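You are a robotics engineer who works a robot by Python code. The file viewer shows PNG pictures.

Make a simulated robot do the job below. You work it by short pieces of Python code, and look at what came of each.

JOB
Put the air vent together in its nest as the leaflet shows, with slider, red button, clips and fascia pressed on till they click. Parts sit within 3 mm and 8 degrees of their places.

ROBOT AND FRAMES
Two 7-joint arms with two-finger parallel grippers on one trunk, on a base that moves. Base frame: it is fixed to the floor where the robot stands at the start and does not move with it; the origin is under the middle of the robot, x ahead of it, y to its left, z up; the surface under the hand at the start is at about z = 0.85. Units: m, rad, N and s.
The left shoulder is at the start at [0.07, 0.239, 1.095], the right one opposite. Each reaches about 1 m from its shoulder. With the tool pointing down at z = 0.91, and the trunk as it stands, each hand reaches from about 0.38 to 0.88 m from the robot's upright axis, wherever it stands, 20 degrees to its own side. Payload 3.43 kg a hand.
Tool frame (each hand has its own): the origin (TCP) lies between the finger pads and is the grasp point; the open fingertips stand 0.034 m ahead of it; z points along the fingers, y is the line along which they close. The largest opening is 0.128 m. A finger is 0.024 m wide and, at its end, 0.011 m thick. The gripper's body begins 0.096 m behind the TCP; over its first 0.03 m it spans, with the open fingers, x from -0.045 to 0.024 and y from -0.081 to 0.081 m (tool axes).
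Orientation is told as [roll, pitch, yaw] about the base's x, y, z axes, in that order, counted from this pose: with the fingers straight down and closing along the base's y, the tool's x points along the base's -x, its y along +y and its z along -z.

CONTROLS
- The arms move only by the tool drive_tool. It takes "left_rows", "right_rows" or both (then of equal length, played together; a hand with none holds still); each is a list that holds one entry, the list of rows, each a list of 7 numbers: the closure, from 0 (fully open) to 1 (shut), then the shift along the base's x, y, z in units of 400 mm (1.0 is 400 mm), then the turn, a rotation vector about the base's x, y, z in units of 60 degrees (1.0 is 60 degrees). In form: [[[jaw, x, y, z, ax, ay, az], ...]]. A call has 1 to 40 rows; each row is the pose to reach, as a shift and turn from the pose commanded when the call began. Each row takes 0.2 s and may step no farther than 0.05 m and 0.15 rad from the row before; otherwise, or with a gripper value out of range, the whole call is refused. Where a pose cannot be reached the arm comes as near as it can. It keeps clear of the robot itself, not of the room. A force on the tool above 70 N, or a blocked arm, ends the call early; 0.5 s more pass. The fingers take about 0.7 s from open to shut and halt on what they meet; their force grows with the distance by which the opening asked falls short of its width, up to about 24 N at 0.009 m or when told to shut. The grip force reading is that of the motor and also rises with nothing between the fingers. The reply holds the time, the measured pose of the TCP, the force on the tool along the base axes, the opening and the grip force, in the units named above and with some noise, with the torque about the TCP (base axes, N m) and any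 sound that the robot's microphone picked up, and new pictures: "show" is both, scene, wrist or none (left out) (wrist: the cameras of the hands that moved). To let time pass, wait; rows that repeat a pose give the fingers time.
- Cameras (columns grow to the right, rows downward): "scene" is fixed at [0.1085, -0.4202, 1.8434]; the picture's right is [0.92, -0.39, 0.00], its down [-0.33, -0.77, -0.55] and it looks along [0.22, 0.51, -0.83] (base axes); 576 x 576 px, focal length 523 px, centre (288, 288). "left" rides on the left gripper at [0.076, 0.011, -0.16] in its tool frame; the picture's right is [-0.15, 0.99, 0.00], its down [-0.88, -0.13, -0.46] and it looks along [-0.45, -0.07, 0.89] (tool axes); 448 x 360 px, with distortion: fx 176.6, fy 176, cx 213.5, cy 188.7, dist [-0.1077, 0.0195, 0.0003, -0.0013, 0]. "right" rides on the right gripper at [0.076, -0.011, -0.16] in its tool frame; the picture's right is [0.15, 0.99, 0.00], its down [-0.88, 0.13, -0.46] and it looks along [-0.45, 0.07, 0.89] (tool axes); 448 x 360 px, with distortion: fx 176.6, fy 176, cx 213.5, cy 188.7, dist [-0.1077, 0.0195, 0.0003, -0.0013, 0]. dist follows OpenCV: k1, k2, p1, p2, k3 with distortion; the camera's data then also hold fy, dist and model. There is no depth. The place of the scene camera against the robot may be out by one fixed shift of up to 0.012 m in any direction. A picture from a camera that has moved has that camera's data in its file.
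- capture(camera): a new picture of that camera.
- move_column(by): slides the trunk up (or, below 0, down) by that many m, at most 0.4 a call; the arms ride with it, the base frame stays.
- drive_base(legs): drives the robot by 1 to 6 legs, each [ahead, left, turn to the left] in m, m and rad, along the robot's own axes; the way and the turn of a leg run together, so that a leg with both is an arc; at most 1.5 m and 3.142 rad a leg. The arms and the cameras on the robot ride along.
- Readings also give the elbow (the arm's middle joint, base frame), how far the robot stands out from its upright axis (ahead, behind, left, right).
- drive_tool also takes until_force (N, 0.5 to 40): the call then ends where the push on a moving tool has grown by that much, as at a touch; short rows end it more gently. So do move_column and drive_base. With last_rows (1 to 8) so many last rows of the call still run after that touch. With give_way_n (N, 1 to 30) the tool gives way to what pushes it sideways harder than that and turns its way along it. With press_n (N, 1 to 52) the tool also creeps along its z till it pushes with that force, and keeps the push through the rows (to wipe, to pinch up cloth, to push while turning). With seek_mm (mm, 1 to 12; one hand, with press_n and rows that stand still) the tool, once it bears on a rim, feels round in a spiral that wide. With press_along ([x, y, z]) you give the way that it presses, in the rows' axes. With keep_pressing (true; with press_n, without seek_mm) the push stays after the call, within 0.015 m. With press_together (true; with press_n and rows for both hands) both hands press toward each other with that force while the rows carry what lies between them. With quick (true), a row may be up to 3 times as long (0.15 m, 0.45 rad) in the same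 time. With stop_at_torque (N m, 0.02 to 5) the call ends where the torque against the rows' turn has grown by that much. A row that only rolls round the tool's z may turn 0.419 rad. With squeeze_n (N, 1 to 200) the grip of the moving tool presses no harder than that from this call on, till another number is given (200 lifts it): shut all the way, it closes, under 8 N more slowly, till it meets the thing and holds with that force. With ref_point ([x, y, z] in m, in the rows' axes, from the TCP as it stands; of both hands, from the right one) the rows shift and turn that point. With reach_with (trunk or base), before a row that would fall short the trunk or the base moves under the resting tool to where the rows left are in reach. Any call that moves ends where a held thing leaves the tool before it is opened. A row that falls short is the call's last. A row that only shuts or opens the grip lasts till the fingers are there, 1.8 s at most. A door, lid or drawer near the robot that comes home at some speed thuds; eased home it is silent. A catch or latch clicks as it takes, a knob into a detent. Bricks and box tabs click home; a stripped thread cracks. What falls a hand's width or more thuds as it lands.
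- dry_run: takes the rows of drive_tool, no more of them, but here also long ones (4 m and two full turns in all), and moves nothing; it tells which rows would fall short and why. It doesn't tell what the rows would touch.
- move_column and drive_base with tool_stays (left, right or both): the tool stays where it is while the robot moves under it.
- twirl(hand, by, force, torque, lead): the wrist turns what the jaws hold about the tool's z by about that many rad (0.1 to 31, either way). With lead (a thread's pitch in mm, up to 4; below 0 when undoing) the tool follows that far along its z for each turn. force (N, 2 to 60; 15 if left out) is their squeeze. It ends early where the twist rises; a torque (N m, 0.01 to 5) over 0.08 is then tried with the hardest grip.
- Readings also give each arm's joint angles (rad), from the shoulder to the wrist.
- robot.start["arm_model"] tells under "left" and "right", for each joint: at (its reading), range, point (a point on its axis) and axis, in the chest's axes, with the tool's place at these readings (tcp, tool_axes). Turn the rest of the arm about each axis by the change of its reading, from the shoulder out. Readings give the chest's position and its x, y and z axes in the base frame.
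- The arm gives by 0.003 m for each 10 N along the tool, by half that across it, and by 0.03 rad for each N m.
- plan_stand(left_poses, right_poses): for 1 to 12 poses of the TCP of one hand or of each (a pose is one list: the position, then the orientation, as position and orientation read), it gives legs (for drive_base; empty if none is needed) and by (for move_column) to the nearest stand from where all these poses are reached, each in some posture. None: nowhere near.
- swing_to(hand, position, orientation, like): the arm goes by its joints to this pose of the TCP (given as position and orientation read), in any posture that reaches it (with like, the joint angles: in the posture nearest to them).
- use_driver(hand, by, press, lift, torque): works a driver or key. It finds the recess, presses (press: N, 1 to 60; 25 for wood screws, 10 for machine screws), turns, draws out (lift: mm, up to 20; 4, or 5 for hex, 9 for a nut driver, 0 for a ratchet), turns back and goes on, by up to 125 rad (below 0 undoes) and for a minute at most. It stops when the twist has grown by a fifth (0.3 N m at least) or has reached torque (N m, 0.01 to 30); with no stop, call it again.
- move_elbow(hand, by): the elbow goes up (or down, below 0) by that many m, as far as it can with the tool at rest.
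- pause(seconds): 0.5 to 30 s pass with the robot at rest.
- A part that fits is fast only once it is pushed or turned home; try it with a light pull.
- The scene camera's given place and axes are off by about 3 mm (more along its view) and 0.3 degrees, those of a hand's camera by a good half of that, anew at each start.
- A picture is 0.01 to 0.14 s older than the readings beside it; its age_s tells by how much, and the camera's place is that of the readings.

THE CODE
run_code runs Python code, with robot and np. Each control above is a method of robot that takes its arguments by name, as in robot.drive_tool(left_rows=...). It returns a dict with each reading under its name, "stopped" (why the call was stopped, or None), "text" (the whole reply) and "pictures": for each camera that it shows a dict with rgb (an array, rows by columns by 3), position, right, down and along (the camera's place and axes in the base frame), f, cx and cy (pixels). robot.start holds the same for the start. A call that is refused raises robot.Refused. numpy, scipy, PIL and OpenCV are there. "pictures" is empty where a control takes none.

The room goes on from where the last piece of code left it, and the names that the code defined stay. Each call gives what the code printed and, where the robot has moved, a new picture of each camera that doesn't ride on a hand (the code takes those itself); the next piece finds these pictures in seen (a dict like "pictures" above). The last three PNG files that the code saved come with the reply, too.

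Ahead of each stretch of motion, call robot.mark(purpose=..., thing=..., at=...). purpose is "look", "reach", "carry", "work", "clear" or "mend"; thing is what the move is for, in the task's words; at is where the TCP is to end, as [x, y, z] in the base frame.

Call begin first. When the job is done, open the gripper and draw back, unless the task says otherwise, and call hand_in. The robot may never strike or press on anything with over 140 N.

Request:
begin()

```text
The code runs in /workdir/runs/start0.
clock: 0.0
left_position: [0.4235, 0.614, 1.156]
left_orientation: [-0.001, 0.0, -0.001]
left_wrist_force: [-0.6, -0.1, -0.7]
left_moment: [-0.04, 0.03, -0.01]
left_width: 0.128
left_grip_force: 0.1
left_joint angles: [0.054, 2.084, 0.169, 1.569, 2.093, -1.772, 0.084]
left_elbow: [0.0921, 0.6111, 1.3089]
right_position: [0.437, 0.0636, 1.1782]
right_orientation: [-0.003, 0.001, 0.002]
right_wrist_force: [0.4, 0.1, 0.7]
right_moment: [0.0, 0.0, 0.0]
right_width: 0.1281
right_grip_force: 0.0
right_joint angles: [1.932, 0.061, -1.087, 1.651, -1.131, 2.009, -1.363]
right_elbow: [0.4655, -0.2375, 1.2586]
trunk travel left (down, up): [-0.575, 0.365]
robot x, y, heading: [0.0039, 0.0008, -0.002]
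stands out: [0.545, 0.299, 0.699, 0.313]
chest position: [0.0031, 0.0039, 1.094]
chest axes: [[1.0, 0.0, -0.0031], [0.0, 1.0, -0.0023], [0.0031, 0.0023, 1.0]]
at 0 s; pictures: scene
```

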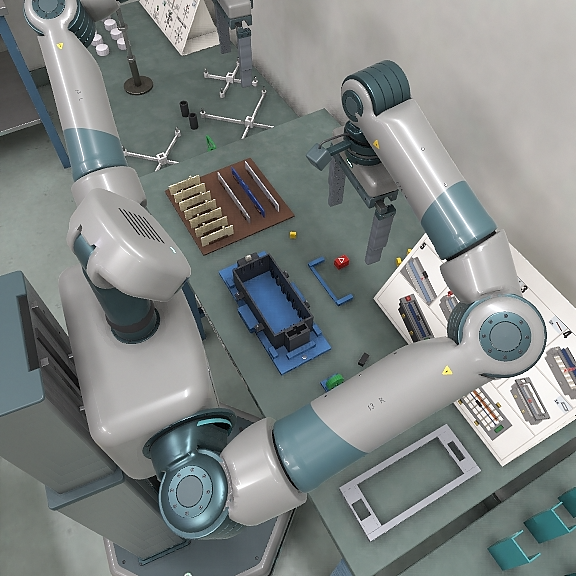

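```python
from PIL import Image
import cv2, json
print(robot.start.keys())
for k,v in robot.start.items():
    if k not in('pictures',): print(k, v)
P={}
for c in ['scene','left','right']:
    r=robot.capture(camera=c)
    p=r['pictures'][c]; P[c]=p
    print(c,{k:v for k,v in p.items() if k!='rgb'})
    im=Image.fromarray(p['rgb']); im=im.resize((im.width*2,im.height*2),Image.LANCZOS); im.save(f'{c}0.png')
```

```text
dict_keys(['stopped', 'text', 'clock', 'left_position', 'left_orientation', 'left_wrist_force', 'left_moment', 'left_width', 'left_grip_force', 'left_joint angles', 'left_elbow', 'right_position', 'right_orientation', 'right_wrist_force', 'right_moment', 'right_width', 'right_grip_force', 'right_joint angles', 'right_elbow', 'trunk travel left (down, up)', 'robot x, y, heading', 'stands out', 'chest position', 'chest axes', 'pictures', 'arm_model'])
stopped None
text clock: 0.0
left_position: [0.4235, 0.614, 1.156]
left_orientation: [-0.001, 0.0, -0.001]
left_wrist_force: [-0.6, -0.1, -0.7]
left_moment: [-0.04, 0.03, -0.01]
left_width: 0.128
left_grip_force: 0.1
left_joint angles: [0.054, 2.084, 0.169, 1.569, 2.093, -1.772, 0.084]
left_elbow: [0.0921, 0.6111, 1.3089]
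right_position: [0.437, 0.0636, 1.1782]
right_orientation: [-0.003, 0.001, 0.002]
right_wrist_force: [0.4, 0.1, 0.7]
right_moment: [0.0, 0.0, 0.0]
right_width: 0.1281
right_grip_force: 0.0
right_joint angles: [1.932, 0.061, -1.087, 1.651, -1.131, 2.009, -1.363]
right_elbow: [0.4655, -0.2375, 1.2586]
trunk travel left (down, up): [-0.575, 0.365]
robot x, y, heading: [0.0039, 0.0008, -0.002]
stands out: [0.545, 0.299, 0.699, 0.313]
chest position: [0.0031, 0.0039, 1.094]
chest axes: [[1.0, 0.0, -0.0031], [0.0, 1.0, -0.0023], [0.0031, 0.0023, 1.0]]
clock 0.0
left_position [0.4235, 0.614, 1.156]
left_orientation [-0.001, 0.0, -0.001]
left_wrist_force [-0.6, -0.1, -0.7]
left_moment [-0.04, 0.03, -0.01]
left_width 0.128
left_grip_force 0.1
left_joint angles [0.054, 2.084, 0.169, 1.569, 2.093, -1.772, 0.084]
left_elbow [0.0921, 0.6111, 1.3089]
right_position [0.437, 0.0636, 1.1782]
right_orientation [-0.003, 0.001, 0.002]
right_wrist_force [0.4, 0.1, 0.7]
right_moment [0.0, 0.0, 0.0]
right_width 0.1281
right_grip_force 0.0
right_joint angles [1.932, 0.061, -1.087, 1.651, -1.131, 2.009, -1.363]
right_elbow [0.4655, -0.2375, 1.2586]
trunk travel left (down, up) [-0.575, 0.365]
robot x, y, heading [0.0039, 0.0008, -0.002]
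stands out [0.545, 0.299, 0.699, 0.313]
chest position [0.0031, 0.0039, 1.094]
chest axes [[1.0, 0.0, -0.0031], [0.0, 1.0, -0.0023], [0.0031, 0.0023, 1.0]]
arm_model {'left': {'at': [0.05445, 2.08375, 0.16912, 1.56923, 2.09213, -1.77064, 0.08343], 'range': [[-1.15192, 2.96706], [-0.40143, 2.56563], [-2.56563, 2.56563], [0.03491, 2.51327], [-2.86234, 2.86234], [-2.00713, 2.00713], [-3.00197, 3.00197]], 'point': [[0.0666, 0.1608, 0.0009], [0.0666, 0.2369, 0.0011], [0.063, 0.3488, 0.0643], [0.0864, 0.607, 0.2185], [0.1905, 0.6266, 0.2565], [0.4138, 0.6079, 0.3031], [0.4141, 0.6081, 0.2481]], 'axis': [[0.0, -1.0, -0.0023], [0.9983, -0.0001, 0.0575], [0.0282, -0.8702, -0.4919], [0.2175, 0.4857, -0.8466], [-0.9756, 0.0817, -0.2037], [-0.0825, -0.9966, -0.0046], [-0.0056, -0.0041, 1.0]], 'slides': [False, False, False, False, False, False, False], 'tcp': [0.4151, 0.6089, 0.0671], 'tool_axes': [[-1.0, -0.0008, -0.0057], [-0.0008, 1.0, 0.0041], [0.0056, 0.0041, -1.0]]}, 'right': {'at': [1.93138, 0.06178, -1.08699, 1.65073, -1.13132, 2.00887, -1.36363], 'range': [[-1.15192, 2.96706], [-0.40143, 2.56563], [-2.56563, 2.56563], [0.03491, 2.51327], [-2.86234, 2.86234], [-2.00713, 2.00713], [-3.00197, 3.00197]], 'point': [[0.0666, -0.1658, 0.0002], [0.0666, -0.2419, 0.0], [0.1865, -0.25, 0.0456], [0.4625, -0.2399, 0.1669], [0.4723, -0.1444, 0.2256], [0.4292, 0.0581, 0.3232], [0.4294, 0.0583, 0.2682]], 'axis': [[0.0, -1.0, -0.0023], [0.3556, 0.0021, -0.9346], [0.9328, -0.0626, 0.3548], [-0.3417, -0.4661, 0.8161], [-0.1884, 0.8847, 0.4264], [-0.9786, -0.2056, -0.0058], [0.0052, 0.0036, -1.0]], 'slides': [False, False, False, False, False, False, False], 'tcp': [0.4304, 0.059, 0.0872], 'tool_axes': [[-1.0, 0.0001, -0.0052], [0.0001, 1.0, 0.0036], [0.0052, 0.0036, -1.0]]}}
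scene {'position': array([ 0.1085, -0.4202,  1.8434]), 'right': array([ 0.9199, -0.3921,  0.    ]), 'down': array([-0.3267, -0.7665, -0.553 ]), 'along': array([ 0.2168,  0.5087, -0.8332]), 'f': 523.2, 'cx': 288.0, 'cy': 288.0, 'age_s': 0.086}
left {'position': array([0.3485, 0.6244, 1.3154]), 'right': array([1.447e-01, 9.894e-01, 4.000e-04]), 'down': array([ 0.8808, -0.129 ,  0.4556]), 'along': array([ 0.4509, -0.0655, -0.8901]), 'f': 176.6, 'cx': 213.5, 'cy': 188.7, 'fy': 176.0, 'dist': array([-0.1077,  0.0195,  0.0003, -0.0013,  0.    ]), 'model': 'radial', 'age_s': 0.081}
right {'position': array([0.3616, 0.0528, 1.3372]), 'right': array([-1.458e-01,  9.893e-01, -1.000e-04]), 'down': array([0.8811, 0.1299, 0.4547]), 'along': array([ 0.4498,  0.0662, -0.8906]), 'f': 176.6, 'cx': 213.5, 'cy': 188.7, 'fy': 176.0, 'dist': array([-0.1077,  0.0195,  0.0003, -0.0013,  0.    ]), 'model': 'radial', 'age_s': 0.077}
at 0 s; pictures: scene0.png, left0.png, right0.png
```

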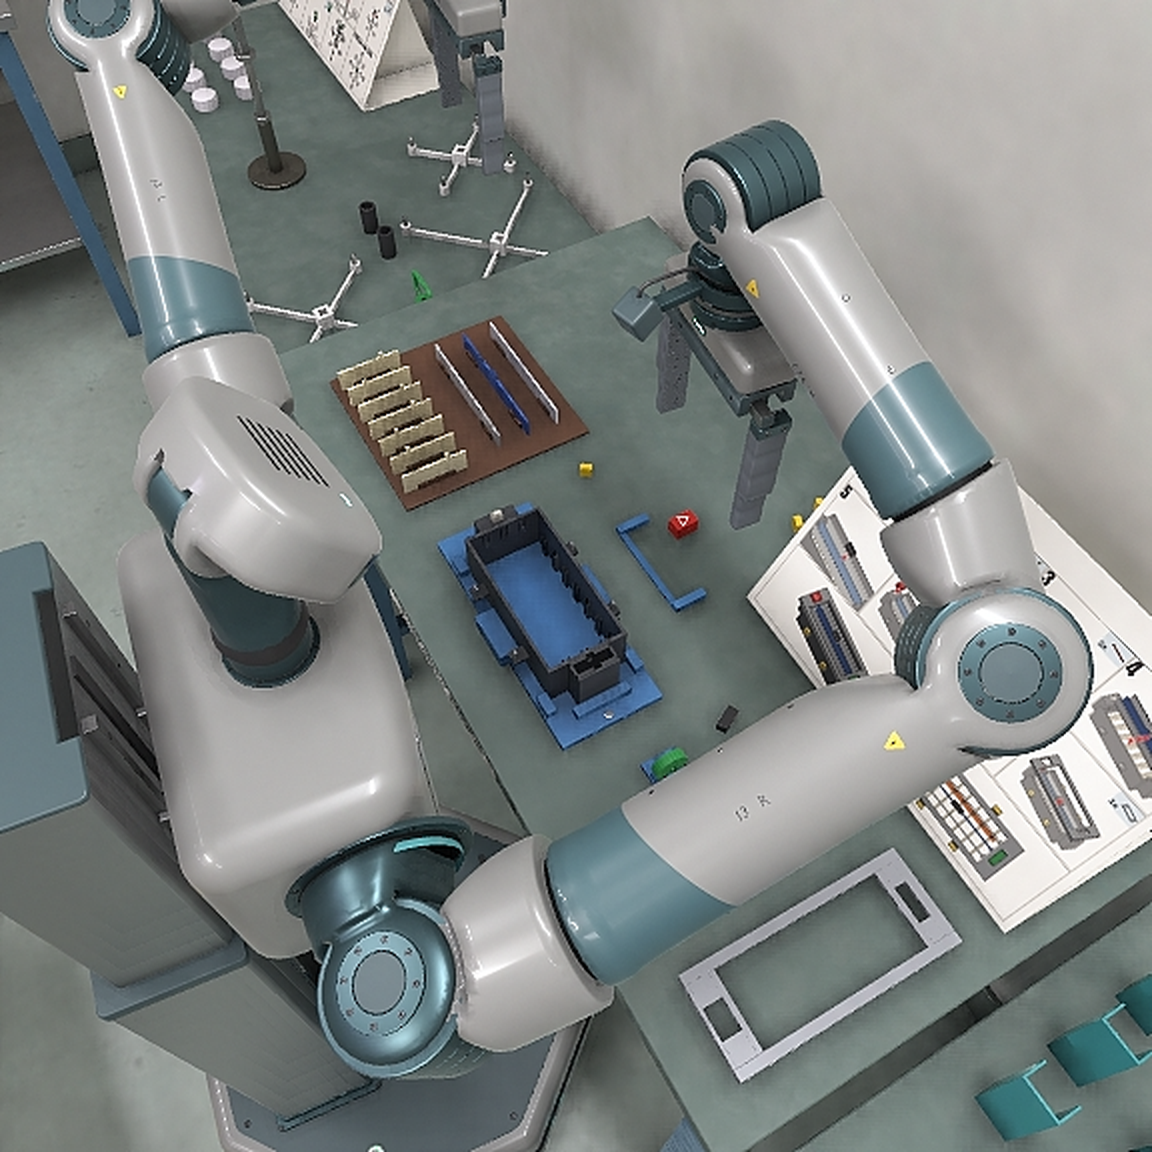

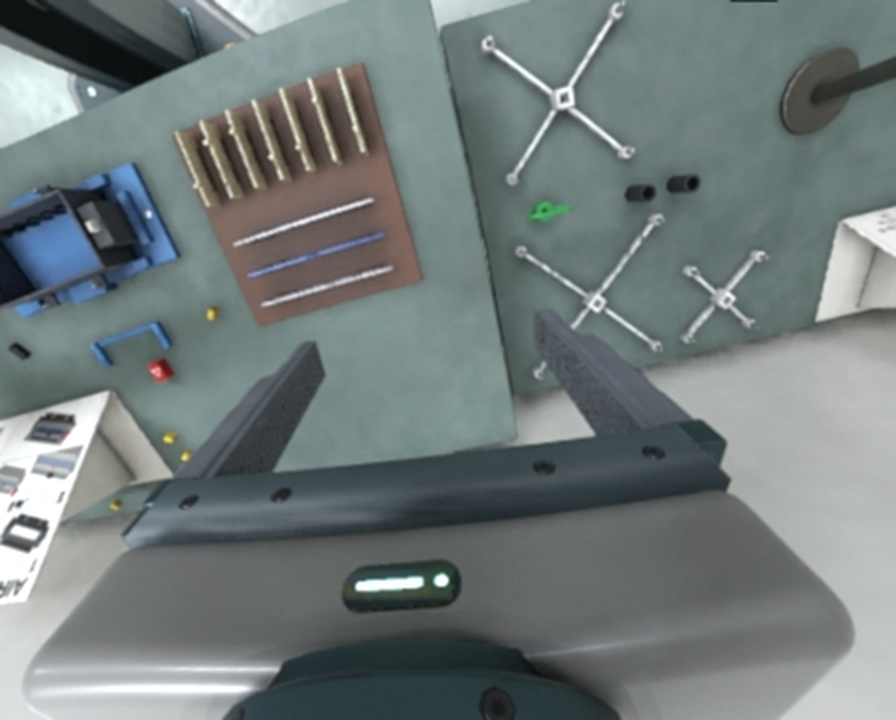

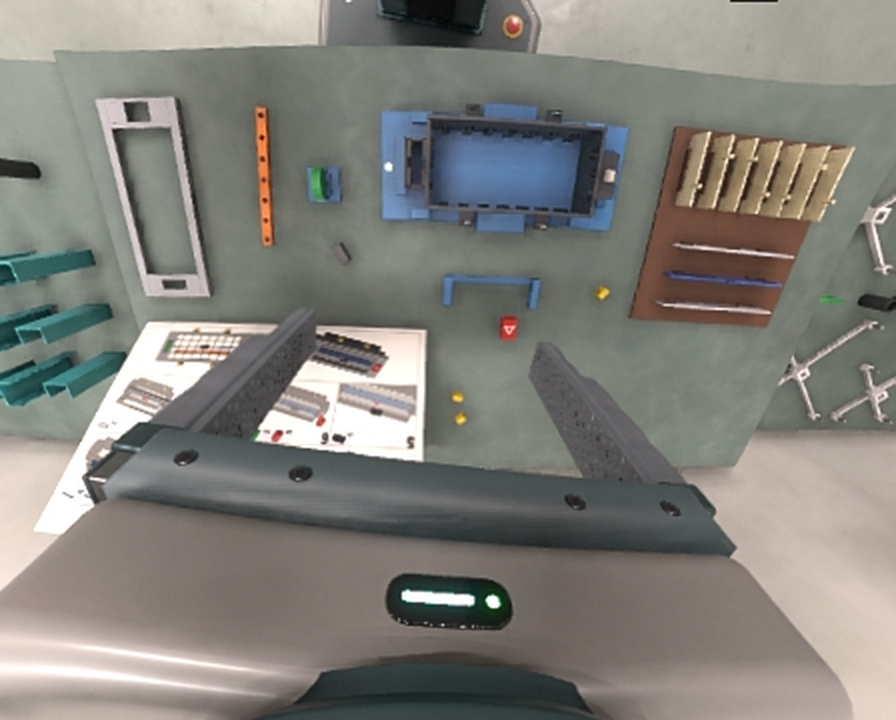

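```python
import numpy as np, cv2
from scipy.spatial.transform import Rotation as Rot
np.set_printoptions(precision=4,suppress=True,linewidth=150)
def Kof(p): return np.array([[p['f'],0,p['cx']],[0,p.get('fy',p['f']),p['cy']],[0,0,1.]])
def Rof(p):
    R=np.array([p['right'],p['down'],p['along']],float)
    U,_,Vt=np.linalg.svd(R); return U@Vt
def proj(p,X):
    X=np.asarray(X,float); sh=X.shape[:-1]; X=X.reshape(-1,3)
    c=(X-p['position'])@Rof(p).T
    x=c[:,0]/c[:,2]; y=c[:,1]/c[:,2]
    if 'dist' in p:
        k1,k2,p1,p2,k3=p['dist']; r2=x*x+y*y; rad=1+k1*r2+k2*r2**2+k3*r2**3
        x,y=x*rad+2*p1*x*y+p2*(r2+2*x*x), y*rad+p1*(r2+2*y*y)+2*p2*x*y
    u=p['f']*x+p['cx']; v=p.get('fy',p['f'])*y+p['cy']
    u=np.where(c[:,2]>0.01,u,-1e4)
    return np.stack([u,v],-1).reshape(sh+(2,))
def ray(p,uv):
    uv=np.asarray(uv,float).reshape(-1,1,2)
    n=cv2.undistortPointsIter(uv,Kof(p),np.asarray(p.get('dist',np.zeros(5)),float),None,None,(3,100,1e-9)).reshape(-1,2)
    d=np.c_[n,np.ones(len(n))]@Rof(p)
    return d/np.linalg.norm(d,axis=1,keepdims=True)
def onz(p,uv,z):
    d=ray(p,uv); t=(z-p['position'][2])/d[:,2]
    return (p['position']+d*t[:,None]).squeeze()
def tri(obs):
    A=np.zeros((3,3));b=np.zeros(3)
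    for p,uv in obs:
        d=ray(p,uv)[0]; M=np.eye(3)-np.outer(d,d); A+=M; b+=M@p['position']
    X=np.linalg.solve(A,b)
    return X,[np.round(proj(p,X)-np.array(uv),1) for p,uv in obs]
def cap(c,n=8):
    acc=None
    for i in range(n):
        p=robot.capture(camera=c)['pictures'][c]
        if acc is None: acc=p['rgb'].astype(float); ps=[p]
        else: acc+=p['rgb']; ps.append(p)
    q=dict(p); q['rgb']=(acc/n).round().astype(np.uint8); q['rgbf']=acc/n
    for k in('position','right','down','along'): q[k]=np.mean([x[k] for x in ps],0)
    return q
def crop(p,u0,v0,u1,v1,s,name,grid=10,gam=1.0,pts=None):
    a=p.get('rgbf',p['rgb'].astype(float))
    a=(255*(np.clip(a,0,255)/255)**gam).astype(np.uint8)
    W=int((u1-u0)*s);H=int((v1-v0)*s)
    M=np.array([[s,0,-u0*s],[0,s,-v0*s]],float)   # pixel centre u -> (u-u0)*s
    im=cv2.warpAffine(a,M,(W,H),flags=cv2.INTER_CUBIC)
    if grid:
        for u in range(int(np.ceil(u0/grid))*grid,int(u1),grid):
            x=int((u-u0)*s); cv2.line(im,(x,0),(x,8),(255,255,0),1); cv2.putText(im,str(u),(x+2,18),0,0.35,(255,255,0),1)
        for v in range(int(np.ceil(v0/grid))*grid,int(v1),grid):
            y=int((v-v0)*s); cv2.line(im,(0,y),(8,y),(255,255,0),1); cv2.putText(im,str(v),(10,y+4),0,0.35,(255,255,0),1)
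    if pts is not None:
        for q in proj(p,np.array(pts).reshape(-1,3)):
            cv2.drawMarker(im,(int(round((q[0]-u0)*s)),int(round((q[1]-v0)*s))),(255,0,255),cv2.MARKER_CROSS,9,1)
    if name: Image.fromarray(im).save(name)
    return im
def ortho(p,x0,x1,y0,y1,z,res,name,gam=1.0,grid=0.01,pts=None):
    # up = +x, left = +y
    xs=np.arange(x1,x0,-res); ys=np.arange(y1,y0,-res)
    X,Y=np.meshgrid(xs,ys,indexing='ij')
    uv=proj(p,np.stack([X,Y,np.full_like(X,z)],-1)).astype(np.float32)
    a=p.get('rgbf',p['rgb'].astype(float)); a=(255*(np.clip(a,0,255)/255)**gam).astype(np.uint8)
    im=cv2.remap(a,uv[...,0],uv[...,1],cv2.INTER_CUBIC)
    if grid:
        for k in range(int(np.ceil(x0/grid)),int(x1/grid)+1):
            r=int(round((x1-k*grid)/res)); cv2.line(im,(0,r),(8,r),(255,255,0),1); cv2.putText(im,f'{k*grid*1000:.0f}',(10,r+4),0,0.35,(255,255,0),1)
        for k in range(int(np.ceil(y0/grid)),int(np.floor(y1/grid))+1):
            c=int(round((y1-k*grid)/res)); cv2.line(im,(c,0),(c,8),(255,255,0),1); cv2.putText(im,f'{k*grid*1000:.0f}',(c-10,20),0,0.35,(255,255,0),1)
    if pts is not None:
        for q in np.array(pts).reshape(-1,np.array(pts).shape[-1]):
            cv2.drawMarker(im,(int(round((y1-q[1])/res)),int(round((x1-q[0])/res))),(255,0,255),cv2.MARKER_CROSS,9,1)
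    if name: Image.fromarray(im).save(name)
    return im
S0=cap('scene',16);R0=cap('right',16);L0=cap('left',16)
crop(S0,150,140,390,400,4.5,'a.png',grid=20)
crop(S0,360,220,576,480,4.5,'b.png',grid=20)
ortho(R0,0.2,0.65,-0.4,0.45,0.85,0.0007,'c.png',grid=0.05)
```

```text
at 0 s; pictures: a.png, b.png, c.png
```

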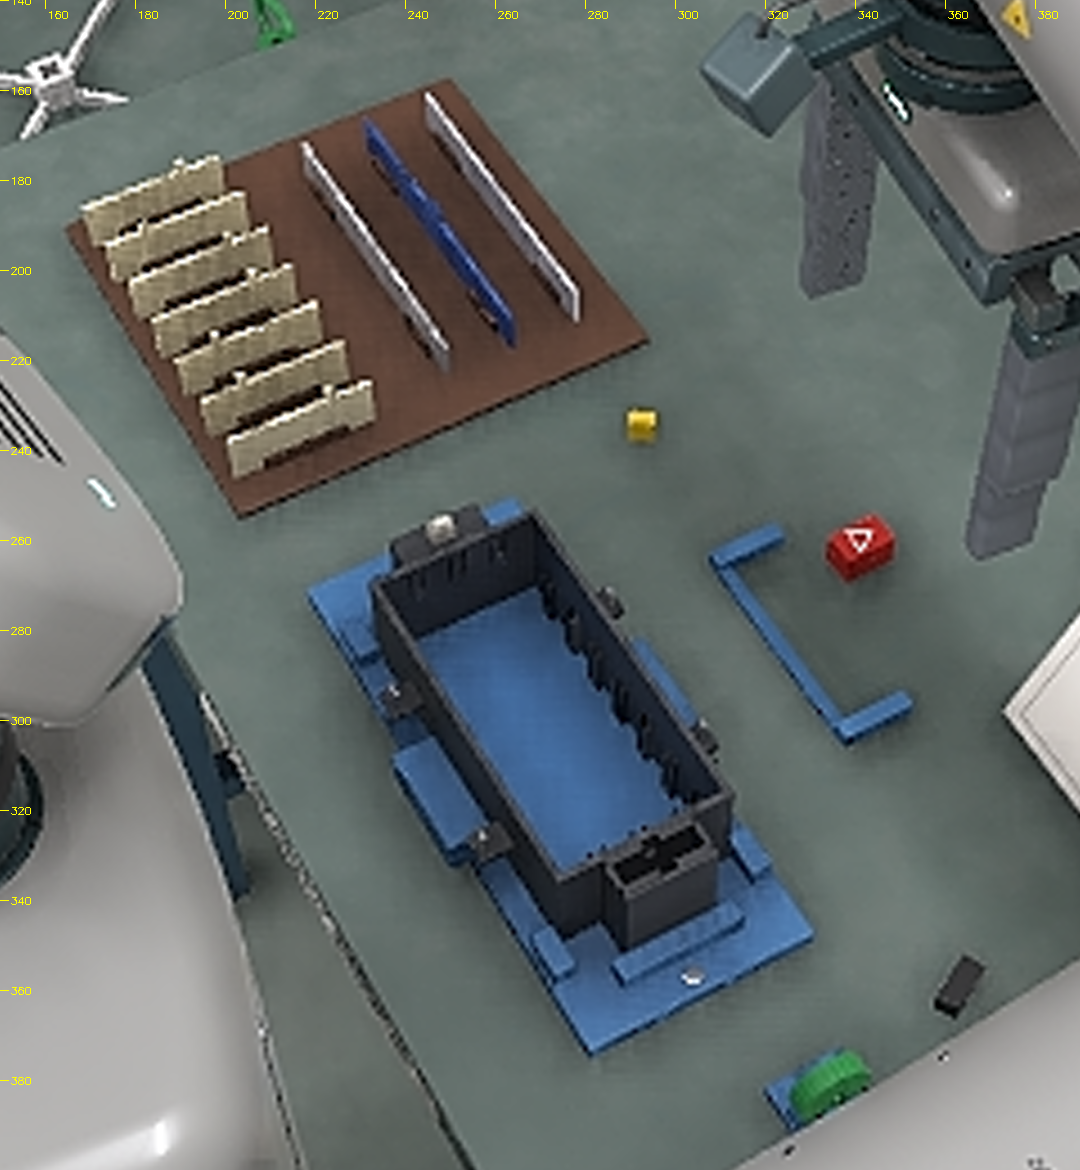

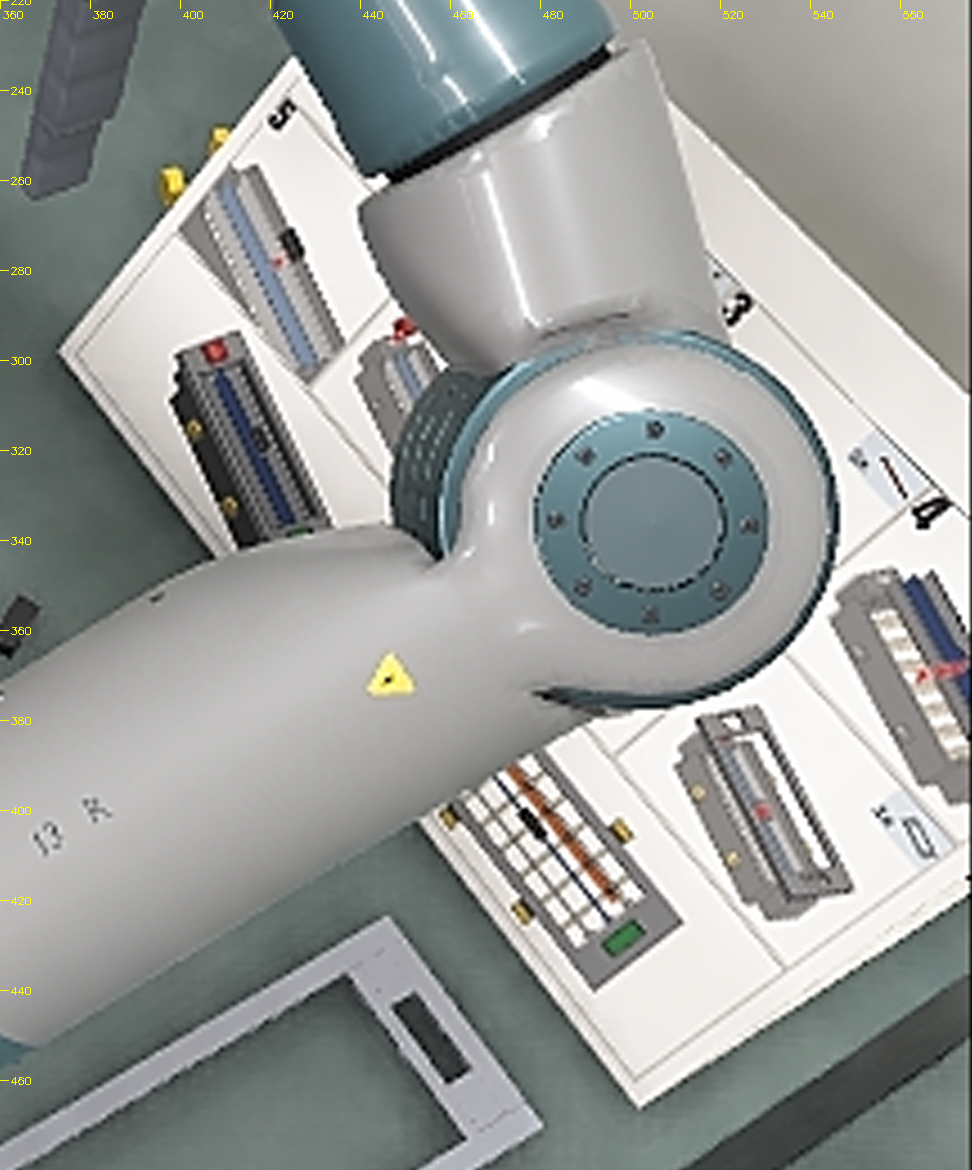

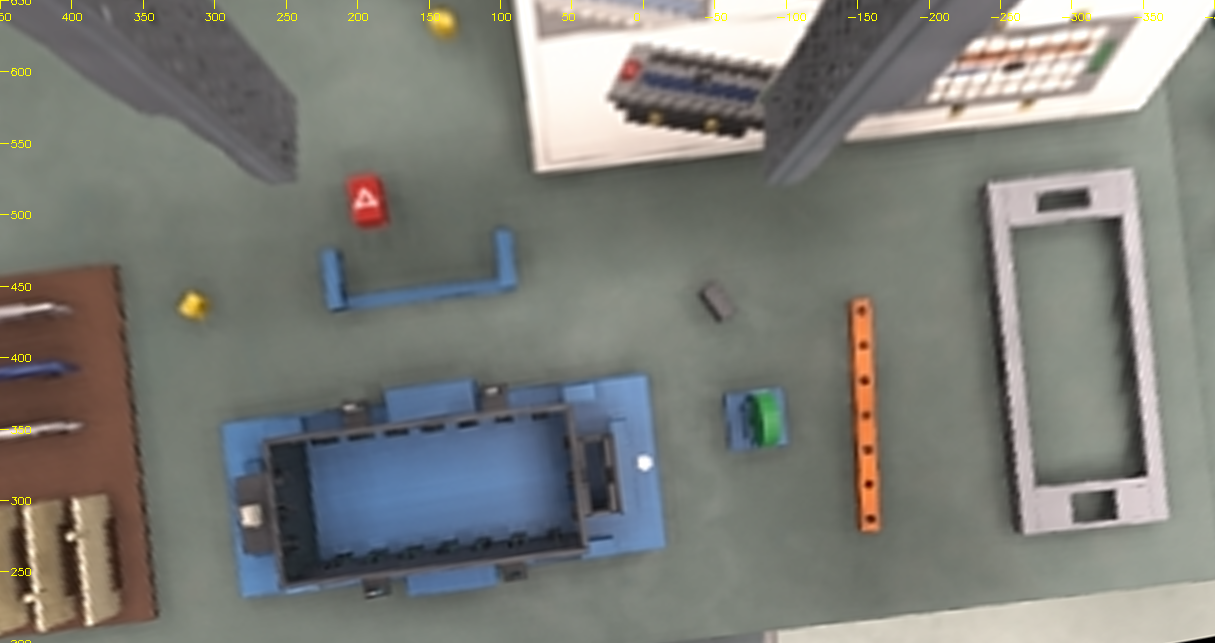

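```python
crop(L0,0,150,130,320,7,'a.png',grid=10)
crop(R0,10,150,230,280,5.5,'b.png',grid=10)
crop(R0,180,40,440,180,5,'c.png',grid=10)
```

```text
at 0 s; pictures: a.png, b.png, c.png
```

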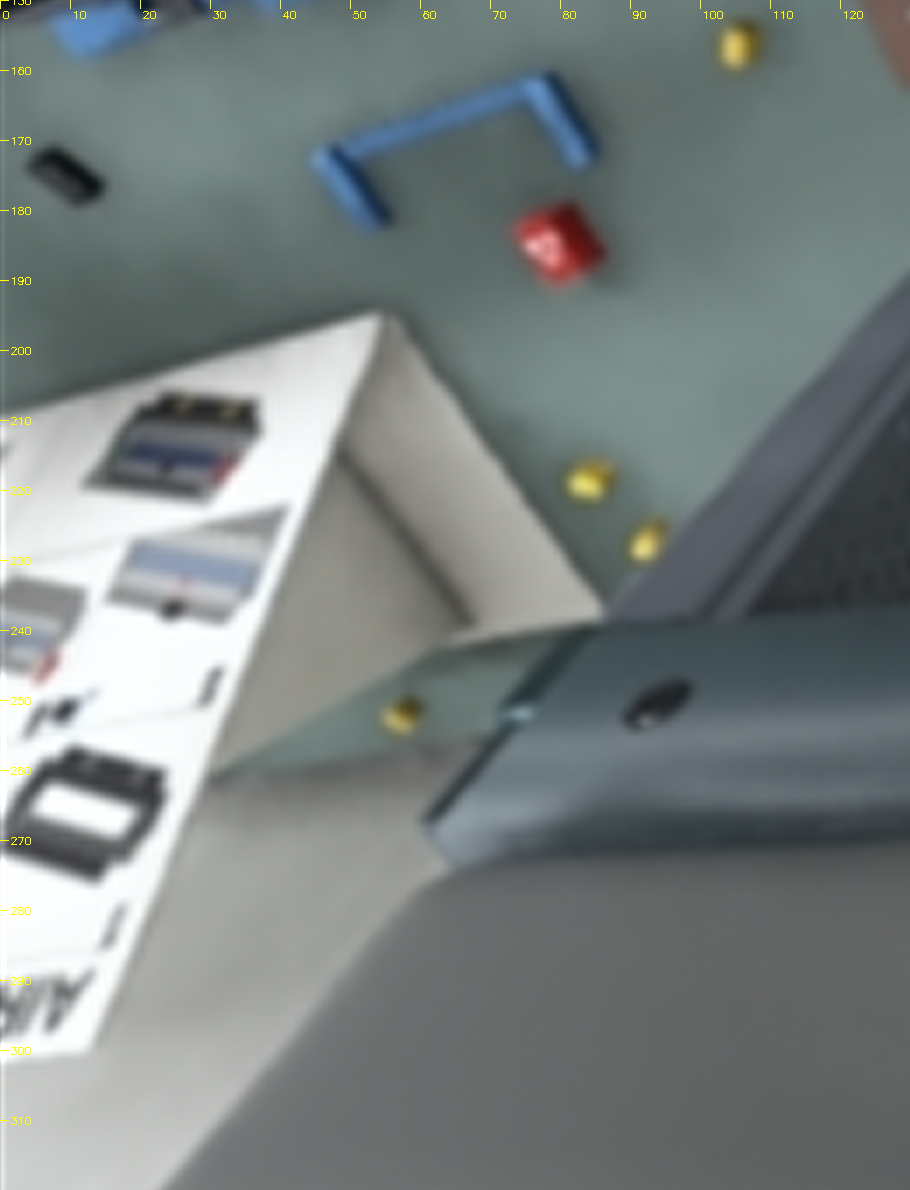

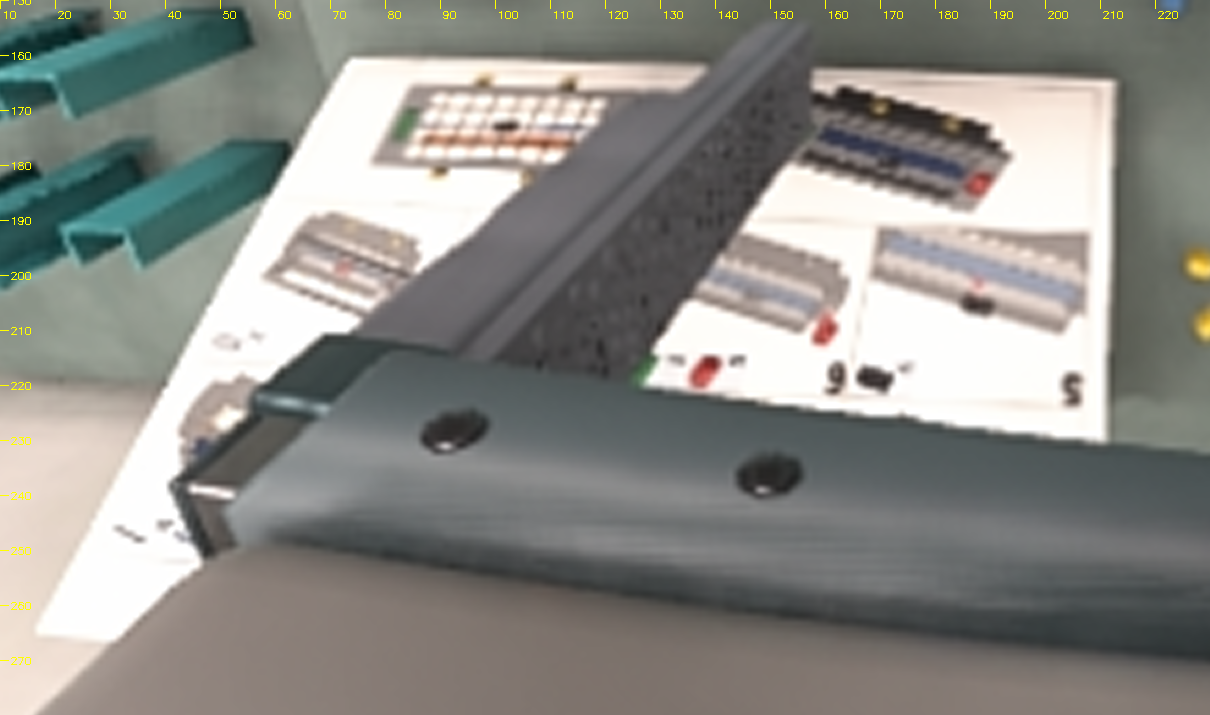

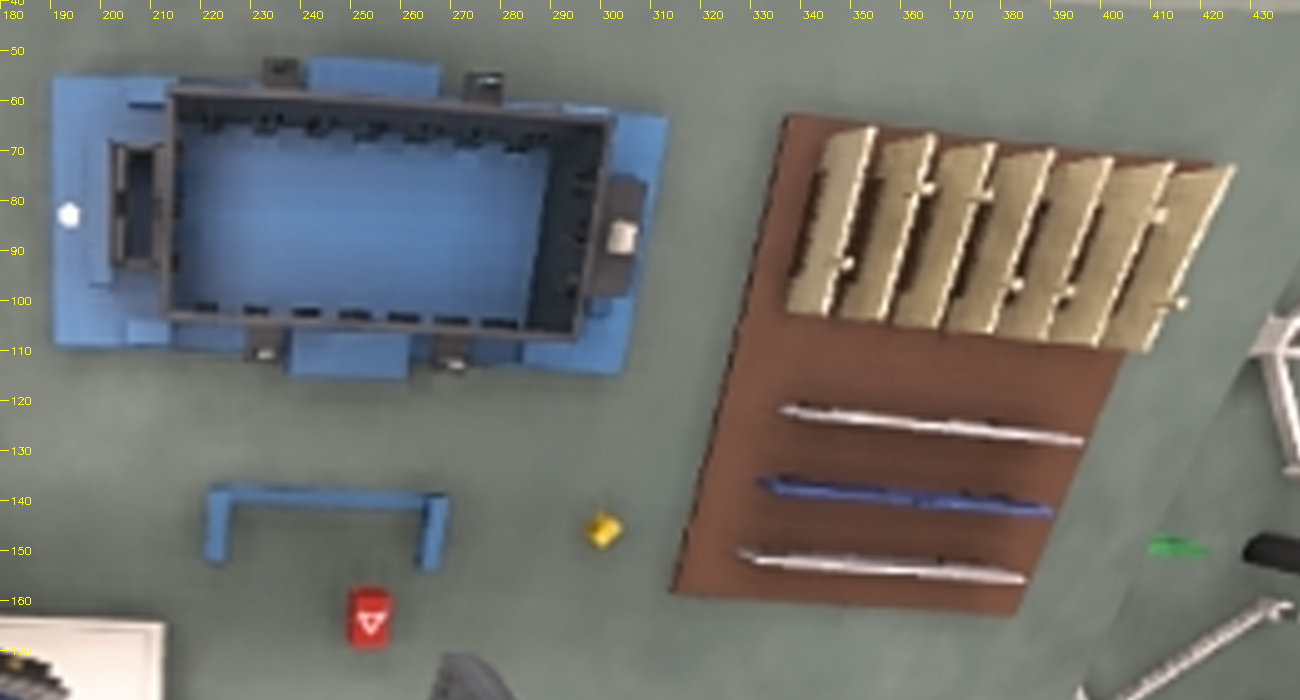

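```python
print('BL',tri([(S0,(373.3,298.3)),(R0,(212.8,164.5)),(L0,(54.5,194.7))]))
print('BR',tri([(S0,(502,466)),(R0,(73.5,160.5))]))
print('clip1',tri([(S0,(292.7,234.3)),(R0,(300.6,145.8)),(L0,(105.5,156.5))]))
print('clip2',tri([(S0,(398,260.5)),(R0,(228.3,198)),(L0,(84.3,218.5))]))
print('clip3',tri([(R0,(229.8,209.2)),(L0,(92.6,227.3))]))
print('clip4',onz(L0,(57.5,252),0.857))
print('back corner',onz(L0,(86.5,238),0.85), onz(L0,(63,242.5),0.85))
print('red',tri([(S0,(341,259.8)),(R0,(254.2,164.3)),(L0,(77.5,185.3))]))
print('tray corner',tri([(S0,(294,215.6)),(R0,(314,158.5))]),tri([(S0,(203.5,255)),(R0,(337.3,62.8))]))
# top corners on the vertical planes at the leaflet's sides
BL=tri([(S0,(373.3,298.3)),(R0,(212.8,164.5)),(L0,(54.5,194.7))])[0]; BR=tri([(S0,(502,466)),(R0,(73.5,160.5))])[0]
e=(BR-BL);e/=np.linalg.norm(e)
def onplane(p,uv,X0,n):
    d=ray(p,uv)[0]; t=((X0-p['position'])@n)/(d@n); return p['position']+t*d
print('TL',onplane(L0,(13,300),BL,e),'TR',onplane(R0,(16.5,265),BR,e))
```

```text
BL (array([0.5276, 0.0782, 0.8585]), [array([0.1, 1.2]), array([1. , 0.4]), array([-0.4,  0.2])])
BR (array([ 0.5689, -0.3363,  0.8645]), [array([-0.7,  0.3]), array([-0.1,  0.4])])
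clip1 (array([0.435 , 0.3124, 0.8625]), [array([0.8, 1.5]), array([1.5, 0.8]), array([-0.4, -0.5])])
clip2 (array([0.6272, 0.1431, 0.8636]), [array([0.3, 1.9]), array([1.5, 0.5]), array([-0.5,  0.4])])
clip3 (array([0.6698, 0.1517, 0.8577]), [array([ 0. , -0.1]), array([0. , 0.1])])
clip4 [ 0.7738 -0.0712  0.857 ]
back corner [0.7203 0.0931 0.85  ] [ 0.7329 -0.0229  0.85  ]
red (array([0.5039, 0.1924, 0.8722]), [array([0.6, 1.4]), array([1.5, 0.1]), array([-0.4,  0.3])])
tray corner (array([0.4539, 0.3454, 0.8903]), [array([1.3, 0.6]), array([ 1.3, -0.6])]) (array([0.2189, 0.3377, 0.8619]), [array([1.1, 1.4]), array([ 1.9, -0.5])])
TL [0.6757 0.0967 1.1149] TR [ 0.713  -0.3182  1.1201]
at 0 s; pictures: none, as the robot has not moved
```

```python
RD=np.diag([-1.,1,-1])
def Rm(r=0,p=0,y=0,deg=True): return Rot.from_euler('xyz',[r,p,y],degrees=deg).as_matrix()@RD
def rpy(R,deg=False): return Rot.from_matrix(R@RD).as_euler('xyz',degrees=deg)
def meas(r,h): return np.array(r[h+'_position'],float),Rm(*r[h+'_orientation'],deg=False)
CMD={h:dict(p=meas(robot.start,h)[0],R=Rm(0,0,0),j=0.0) for h in('left','right')}
LAST=robot.start
CAMT={'left':(np.array([0.076,0.011,-0.16]),),'right':(np.array([0.076,-0.011,-0.16]),)}
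for h,p in(('left',L0),('right',R0)):
    t,R=meas(robot.start,h); CAMT[h]=(R.T@(p['position']-t),Rof(p)@R); print(h,CAMT[h])
def vcam(h,t,R):
    c,A=CAMT[h]; M=A@R.T; q={k:v for k,v in R0.items() if k not in('rgb','rgbf')}
    q.update(position=t+R@c,right=M[0],down=M[1],along=M[2]); return q
def jaw(w): return float(np.clip(1-w/0.128,0,1))
def plan(h,wps,v=0.04,w=0.12,blend=0.04,n=None,vend=0.25):
    """wps: list of (pos,R,jaw) (None keeps). Returns list of (p,R,j) rows: blended corners, eased ends."""
    c=CMD[h]; W=[(c['p'],c['R'],c['j'])]
    for p,R,j in wps:
        W.append((W[-1][0] if p is None else np.array(p,float),W[-1][1] if R is None else R,W[-1][2] if j is None else j))
    # dense sampling
    Ps=[W[0][0]];Qs=[Rot.from_matrix(W[0][1]).as_quat()];Js=[W[0][2]]
    for a,b in zip(W[:-1],W[1:]):
        rv=Rot.from_matrix(b[1]@a[1].T).as_rotvec()
        L=max(np.linalg.norm(b[0]-a[0])/v,np.linalg.norm(rv)/w,abs(b[2]-a[2])/0.3,0.05)
        m=max(2,int(np.ceil(L*40)))
        for s in np.arange(1,m+1)/m:
            Ps.append(a[0]+(b[0]-a[0])*s); q=(Rot.from_rotvec(rv*s)*Rot.from_matrix(a[1])).as_quat()
            Qs.append(q if q@Qs[-1]>0 else -q); Js.append(a[2]+(b[2]-a[2])*s)
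    D=np.c_[np.array(Ps),np.array(Qs),Js]; N=len(D)
    k=int(blend/v*40/2)
    if k>0 and len(W)>2:
        E=D.copy()
        for i in range(N):
            kk=min(k,i,N-1-i); E[i]=D[i-kk:i+kk+1].mean(0)
        D=E
    L=(N-1)/40
    nn=n or max(1,int(np.ceil(L+(1.6 if L>1.5 else 0.5))))
    sp=np.minimum(1,np.minimum(0.4+0.35*np.arange(nn),vend+0.35*np.arange(nn)[::-1])); s=np.cumsum(sp)/sp.sum()
    out=[]
    for x in s*(N-1):
        i=min(int(x),N-2); d=D[i]+(D[i+1]-D[i])*(x-i)
        out.append((d[:3],Rot.from_quat(d[3:7]).as_matrix(),float(np.clip(d[7],0,1))))
    return out
def torows(h,pl):
    c=CMD[h]
    return [[[j,*((p-c['p'])/0.4),*(Rot.from_matrix(R@c['R'].T).as_rotvec()/np.radians(60))] for p,R,j in pl]]
def f2(rows): return [[[float(x) for x in r] for r in rows[0]]]
def dry(h,wps,**k):
    pl=plan(h,wps,**k); pl=pl if len(pl)<=40 else [pl[int(round(i))] for i in np.linspace(0,len(pl)-1,40)]
    r=robot.dry_run(**{h+'_rows':f2(torows(h,pl))}); print(len(pl),'rows:',r['text']); return r
def show(r,hs):
    for h in hs:
        print(h,'p',np.array(r[h+'_position']),'rpy',np.degrees(r[h+'_orientation']).round(1),'err mm',((np.array(r[h+'_position'])-CMD[h]['p'])*1000).round(1),'F',r[h+'_wrist_force'],'M',r[h+'_moment'],'w',r[h+'_width'],'g',r[h+'_grip_force'],'elb',r[h+'_elbow'])
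    extra=[l for l in r['text'].split('\n') if not l.startswith(('left_','right_','trunk travel','robot x','stands out','chest'))]
    print('  ',r['stopped'],extra)
def run(pls,**kw):
    global LAST
    n=max(len(p) for p in pls.values())
    pls={h:p+[p[-1]]*(n-len(p)) for h,p in pls.items()}
    for i in range(0,n,40):
        a={h+'_rows':f2(torows(h,p[i:i+40])) for h,p in pls.items()}
        r=robot.drive_tool(**a,**kw); LAST=r
        for h,p in pls.items():
            e=p[min(i+40,n)-1]; CMD[h]=dict(p=e[0].copy(),R=e[1].copy(),j=e[2])
        if r['stopped']: break
    show(r,pls.keys()); return r
def go(h,wps,v=0.04,w=0.12,blend=0.04,n=None,hold=0,**kw):
    pl=plan(h,wps,v,w,blend,n); return run({h:pl+[pl[-1]]*hold},**kw)
LF=np.array([[0.528,0.078,0.856],[0.569,-0.336,0.858],[0.715,-0.320,1.118],[0.675,0.095,1.116]])
for pit,t in[(-55,(0.56,-0.115,1.10)),(-45,(0.56,-0.115,1.11)),(-60,(0.55,-0.115,1.10))]:
    R=Rm(0,pit,5); q=vcam('right',np.array(t),R); print(pit,q['position'],proj(q,LF).round())
    dry('right',[(t,R,0)])
```

```text
left (array([ 0.075 ,  0.0102, -0.1594]), array([[-0.1437,  0.9896, -0.0014],
       [-0.8809, -0.1286, -0.4555],
       [-0.451 , -0.0642,  0.8902]]))
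right (array([ 0.0756, -0.0111, -0.1589]), array([[ 0.1438,  0.9896, -0.0027],
       [-0.8809,  0.1268, -0.456 ],
       [-0.4509,  0.068 ,  0.89  ]]))
-55 [ 0.3881 -0.1412  1.1292] [[373.  30.]
 [ 58. -32.]
 [ 83. 191.]
 [311. 217.]]
10 rows: every row is in reach
-45 [ 0.3958 -0.1405  1.1689] [[347.  52.]
 [ 85.   8.]
 [ 80. 198.]
 [312. 224.]]
9 rows: every row is in reach
-60 [ 0.3762 -0.1414  1.114 ] [[381.  21.]
 [ 45. -50.]
 [ 88. 185.]
 [308. 211.]]
11 rows: every row is in reach
at 0 s; pictures: scene
```

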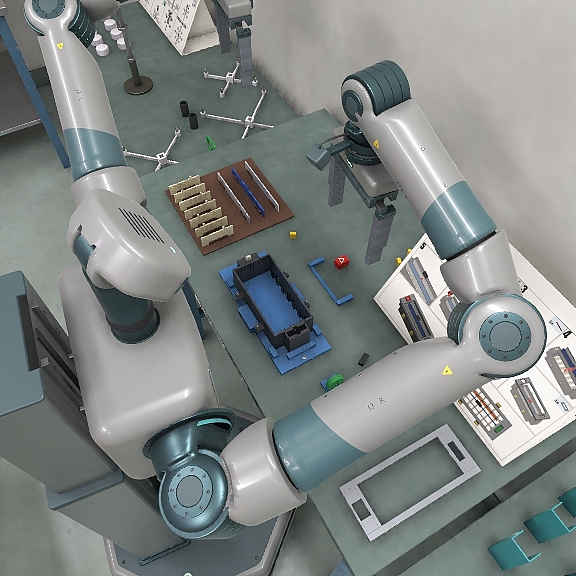

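```python
t=[0.595,-0.115,1.105];R=Rm(0,-46,5)
print(proj(vcam('right',np.array(t),R),LF).round())
robot.mark(purpose='look',thing='leaflet',at=t)
r=go('right',[(t,R,0)])
R1=cap('right',24);S1=cap('scene',16)
im=crop(R1,30,0,420,240,3.2,None,grid=0); Image.fromarray(im[::-1,::-1]).save('a.png')
```

```text
[[371.  28.]
 [ 66. -32.]
 [ 69. 195.]
 [326. 224.]]
right p [ 0.5942 -0.1148  1.1064] rpy [ -0.2 -45.8   5. ] err mm [-0.8  0.2  1.4] F [0.9, 0.0, -0.5] M [-0.01, 0.03, -0.01] w 0.1281 g 0.1 elb [0.403, -0.4682, 1.2393]
   None ['clock: 3.1', "right joints allow a turn about the tool's z of: [4.712, -1.396]"]
at 3 s; pictures: scene, a.png
```

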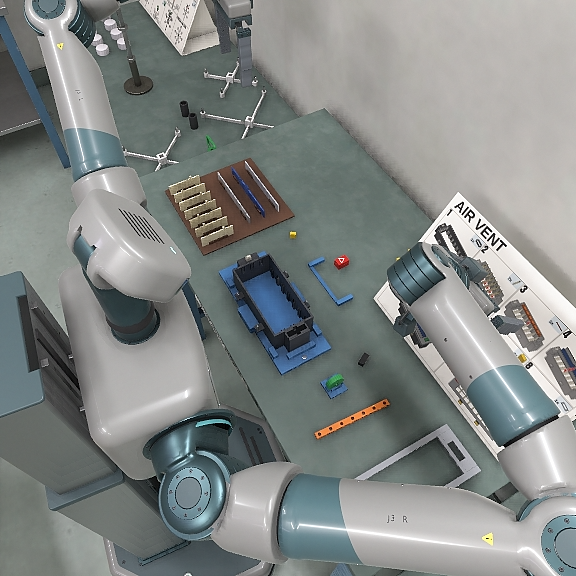

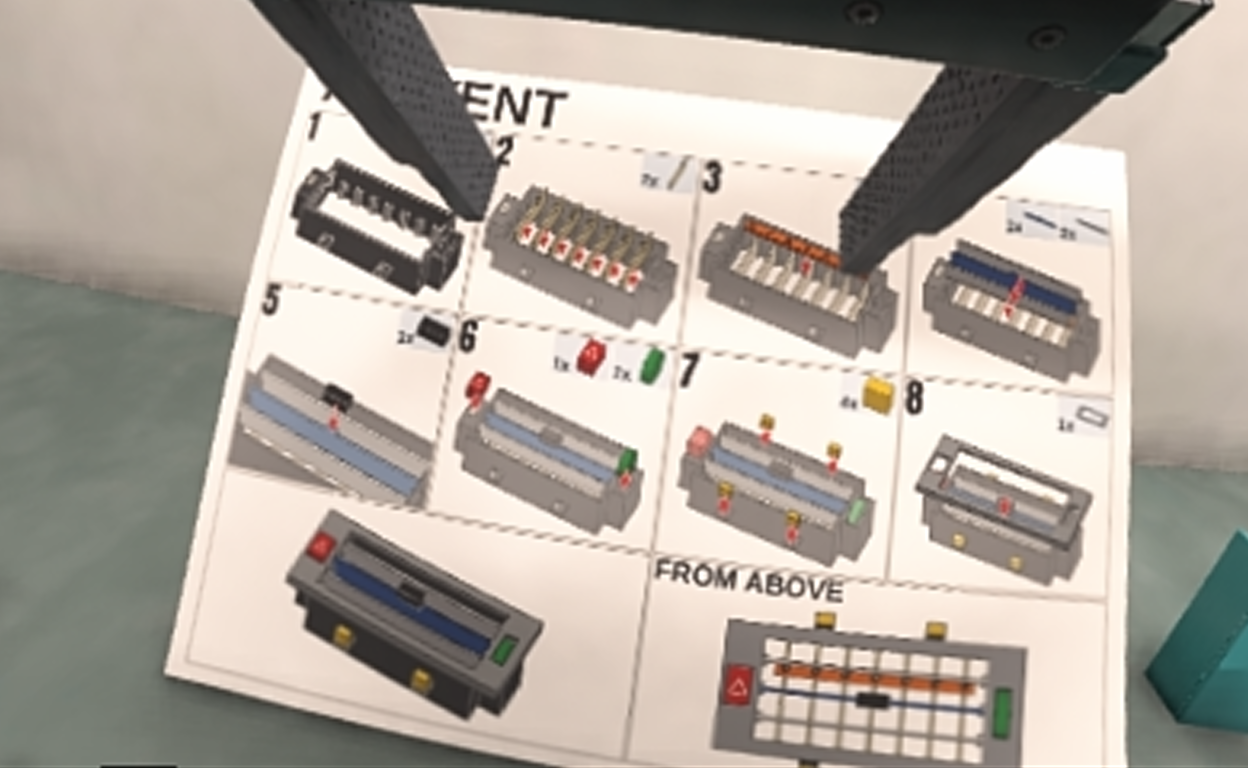

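```python
def leaf(p,a0,a1,b0,b1,res,name,gam=1.0):
    ex=LF[1]-LF[0];ex/=np.linalg.norm(ex); ey=LF[3]-LF[0]; ey-=ex*(ey@ex); ey/=np.linalg.norm(ey)
    A,B=np.meshgrid(np.arange(a0,a1,res),np.arange(b1,b0,-res))
    uv=proj(p,LF[0]+A[...,None]*ex+B[...,None]*ey).astype(np.float32)
    a=(255*(p['rgbf']/255)**gam).astype(np.uint8)
    im=cv2.remap(a,uv[...,0],uv[...,1],cv2.INTER_LANCZOS4)
    if name: Image.fromarray(im).save(name)
    return im
leaf(R1,0,0.22,0.09,0.28,0.00018,'a.png')
leaf(R1,0.2,0.42,0.09,0.28,0.00018,'b.png')
leaf(R1,0.03,0.40,0.0,0.105,0.00025,'c.png')
```

```text
at 3 s; pictures: a.png, b.png, c.png
```

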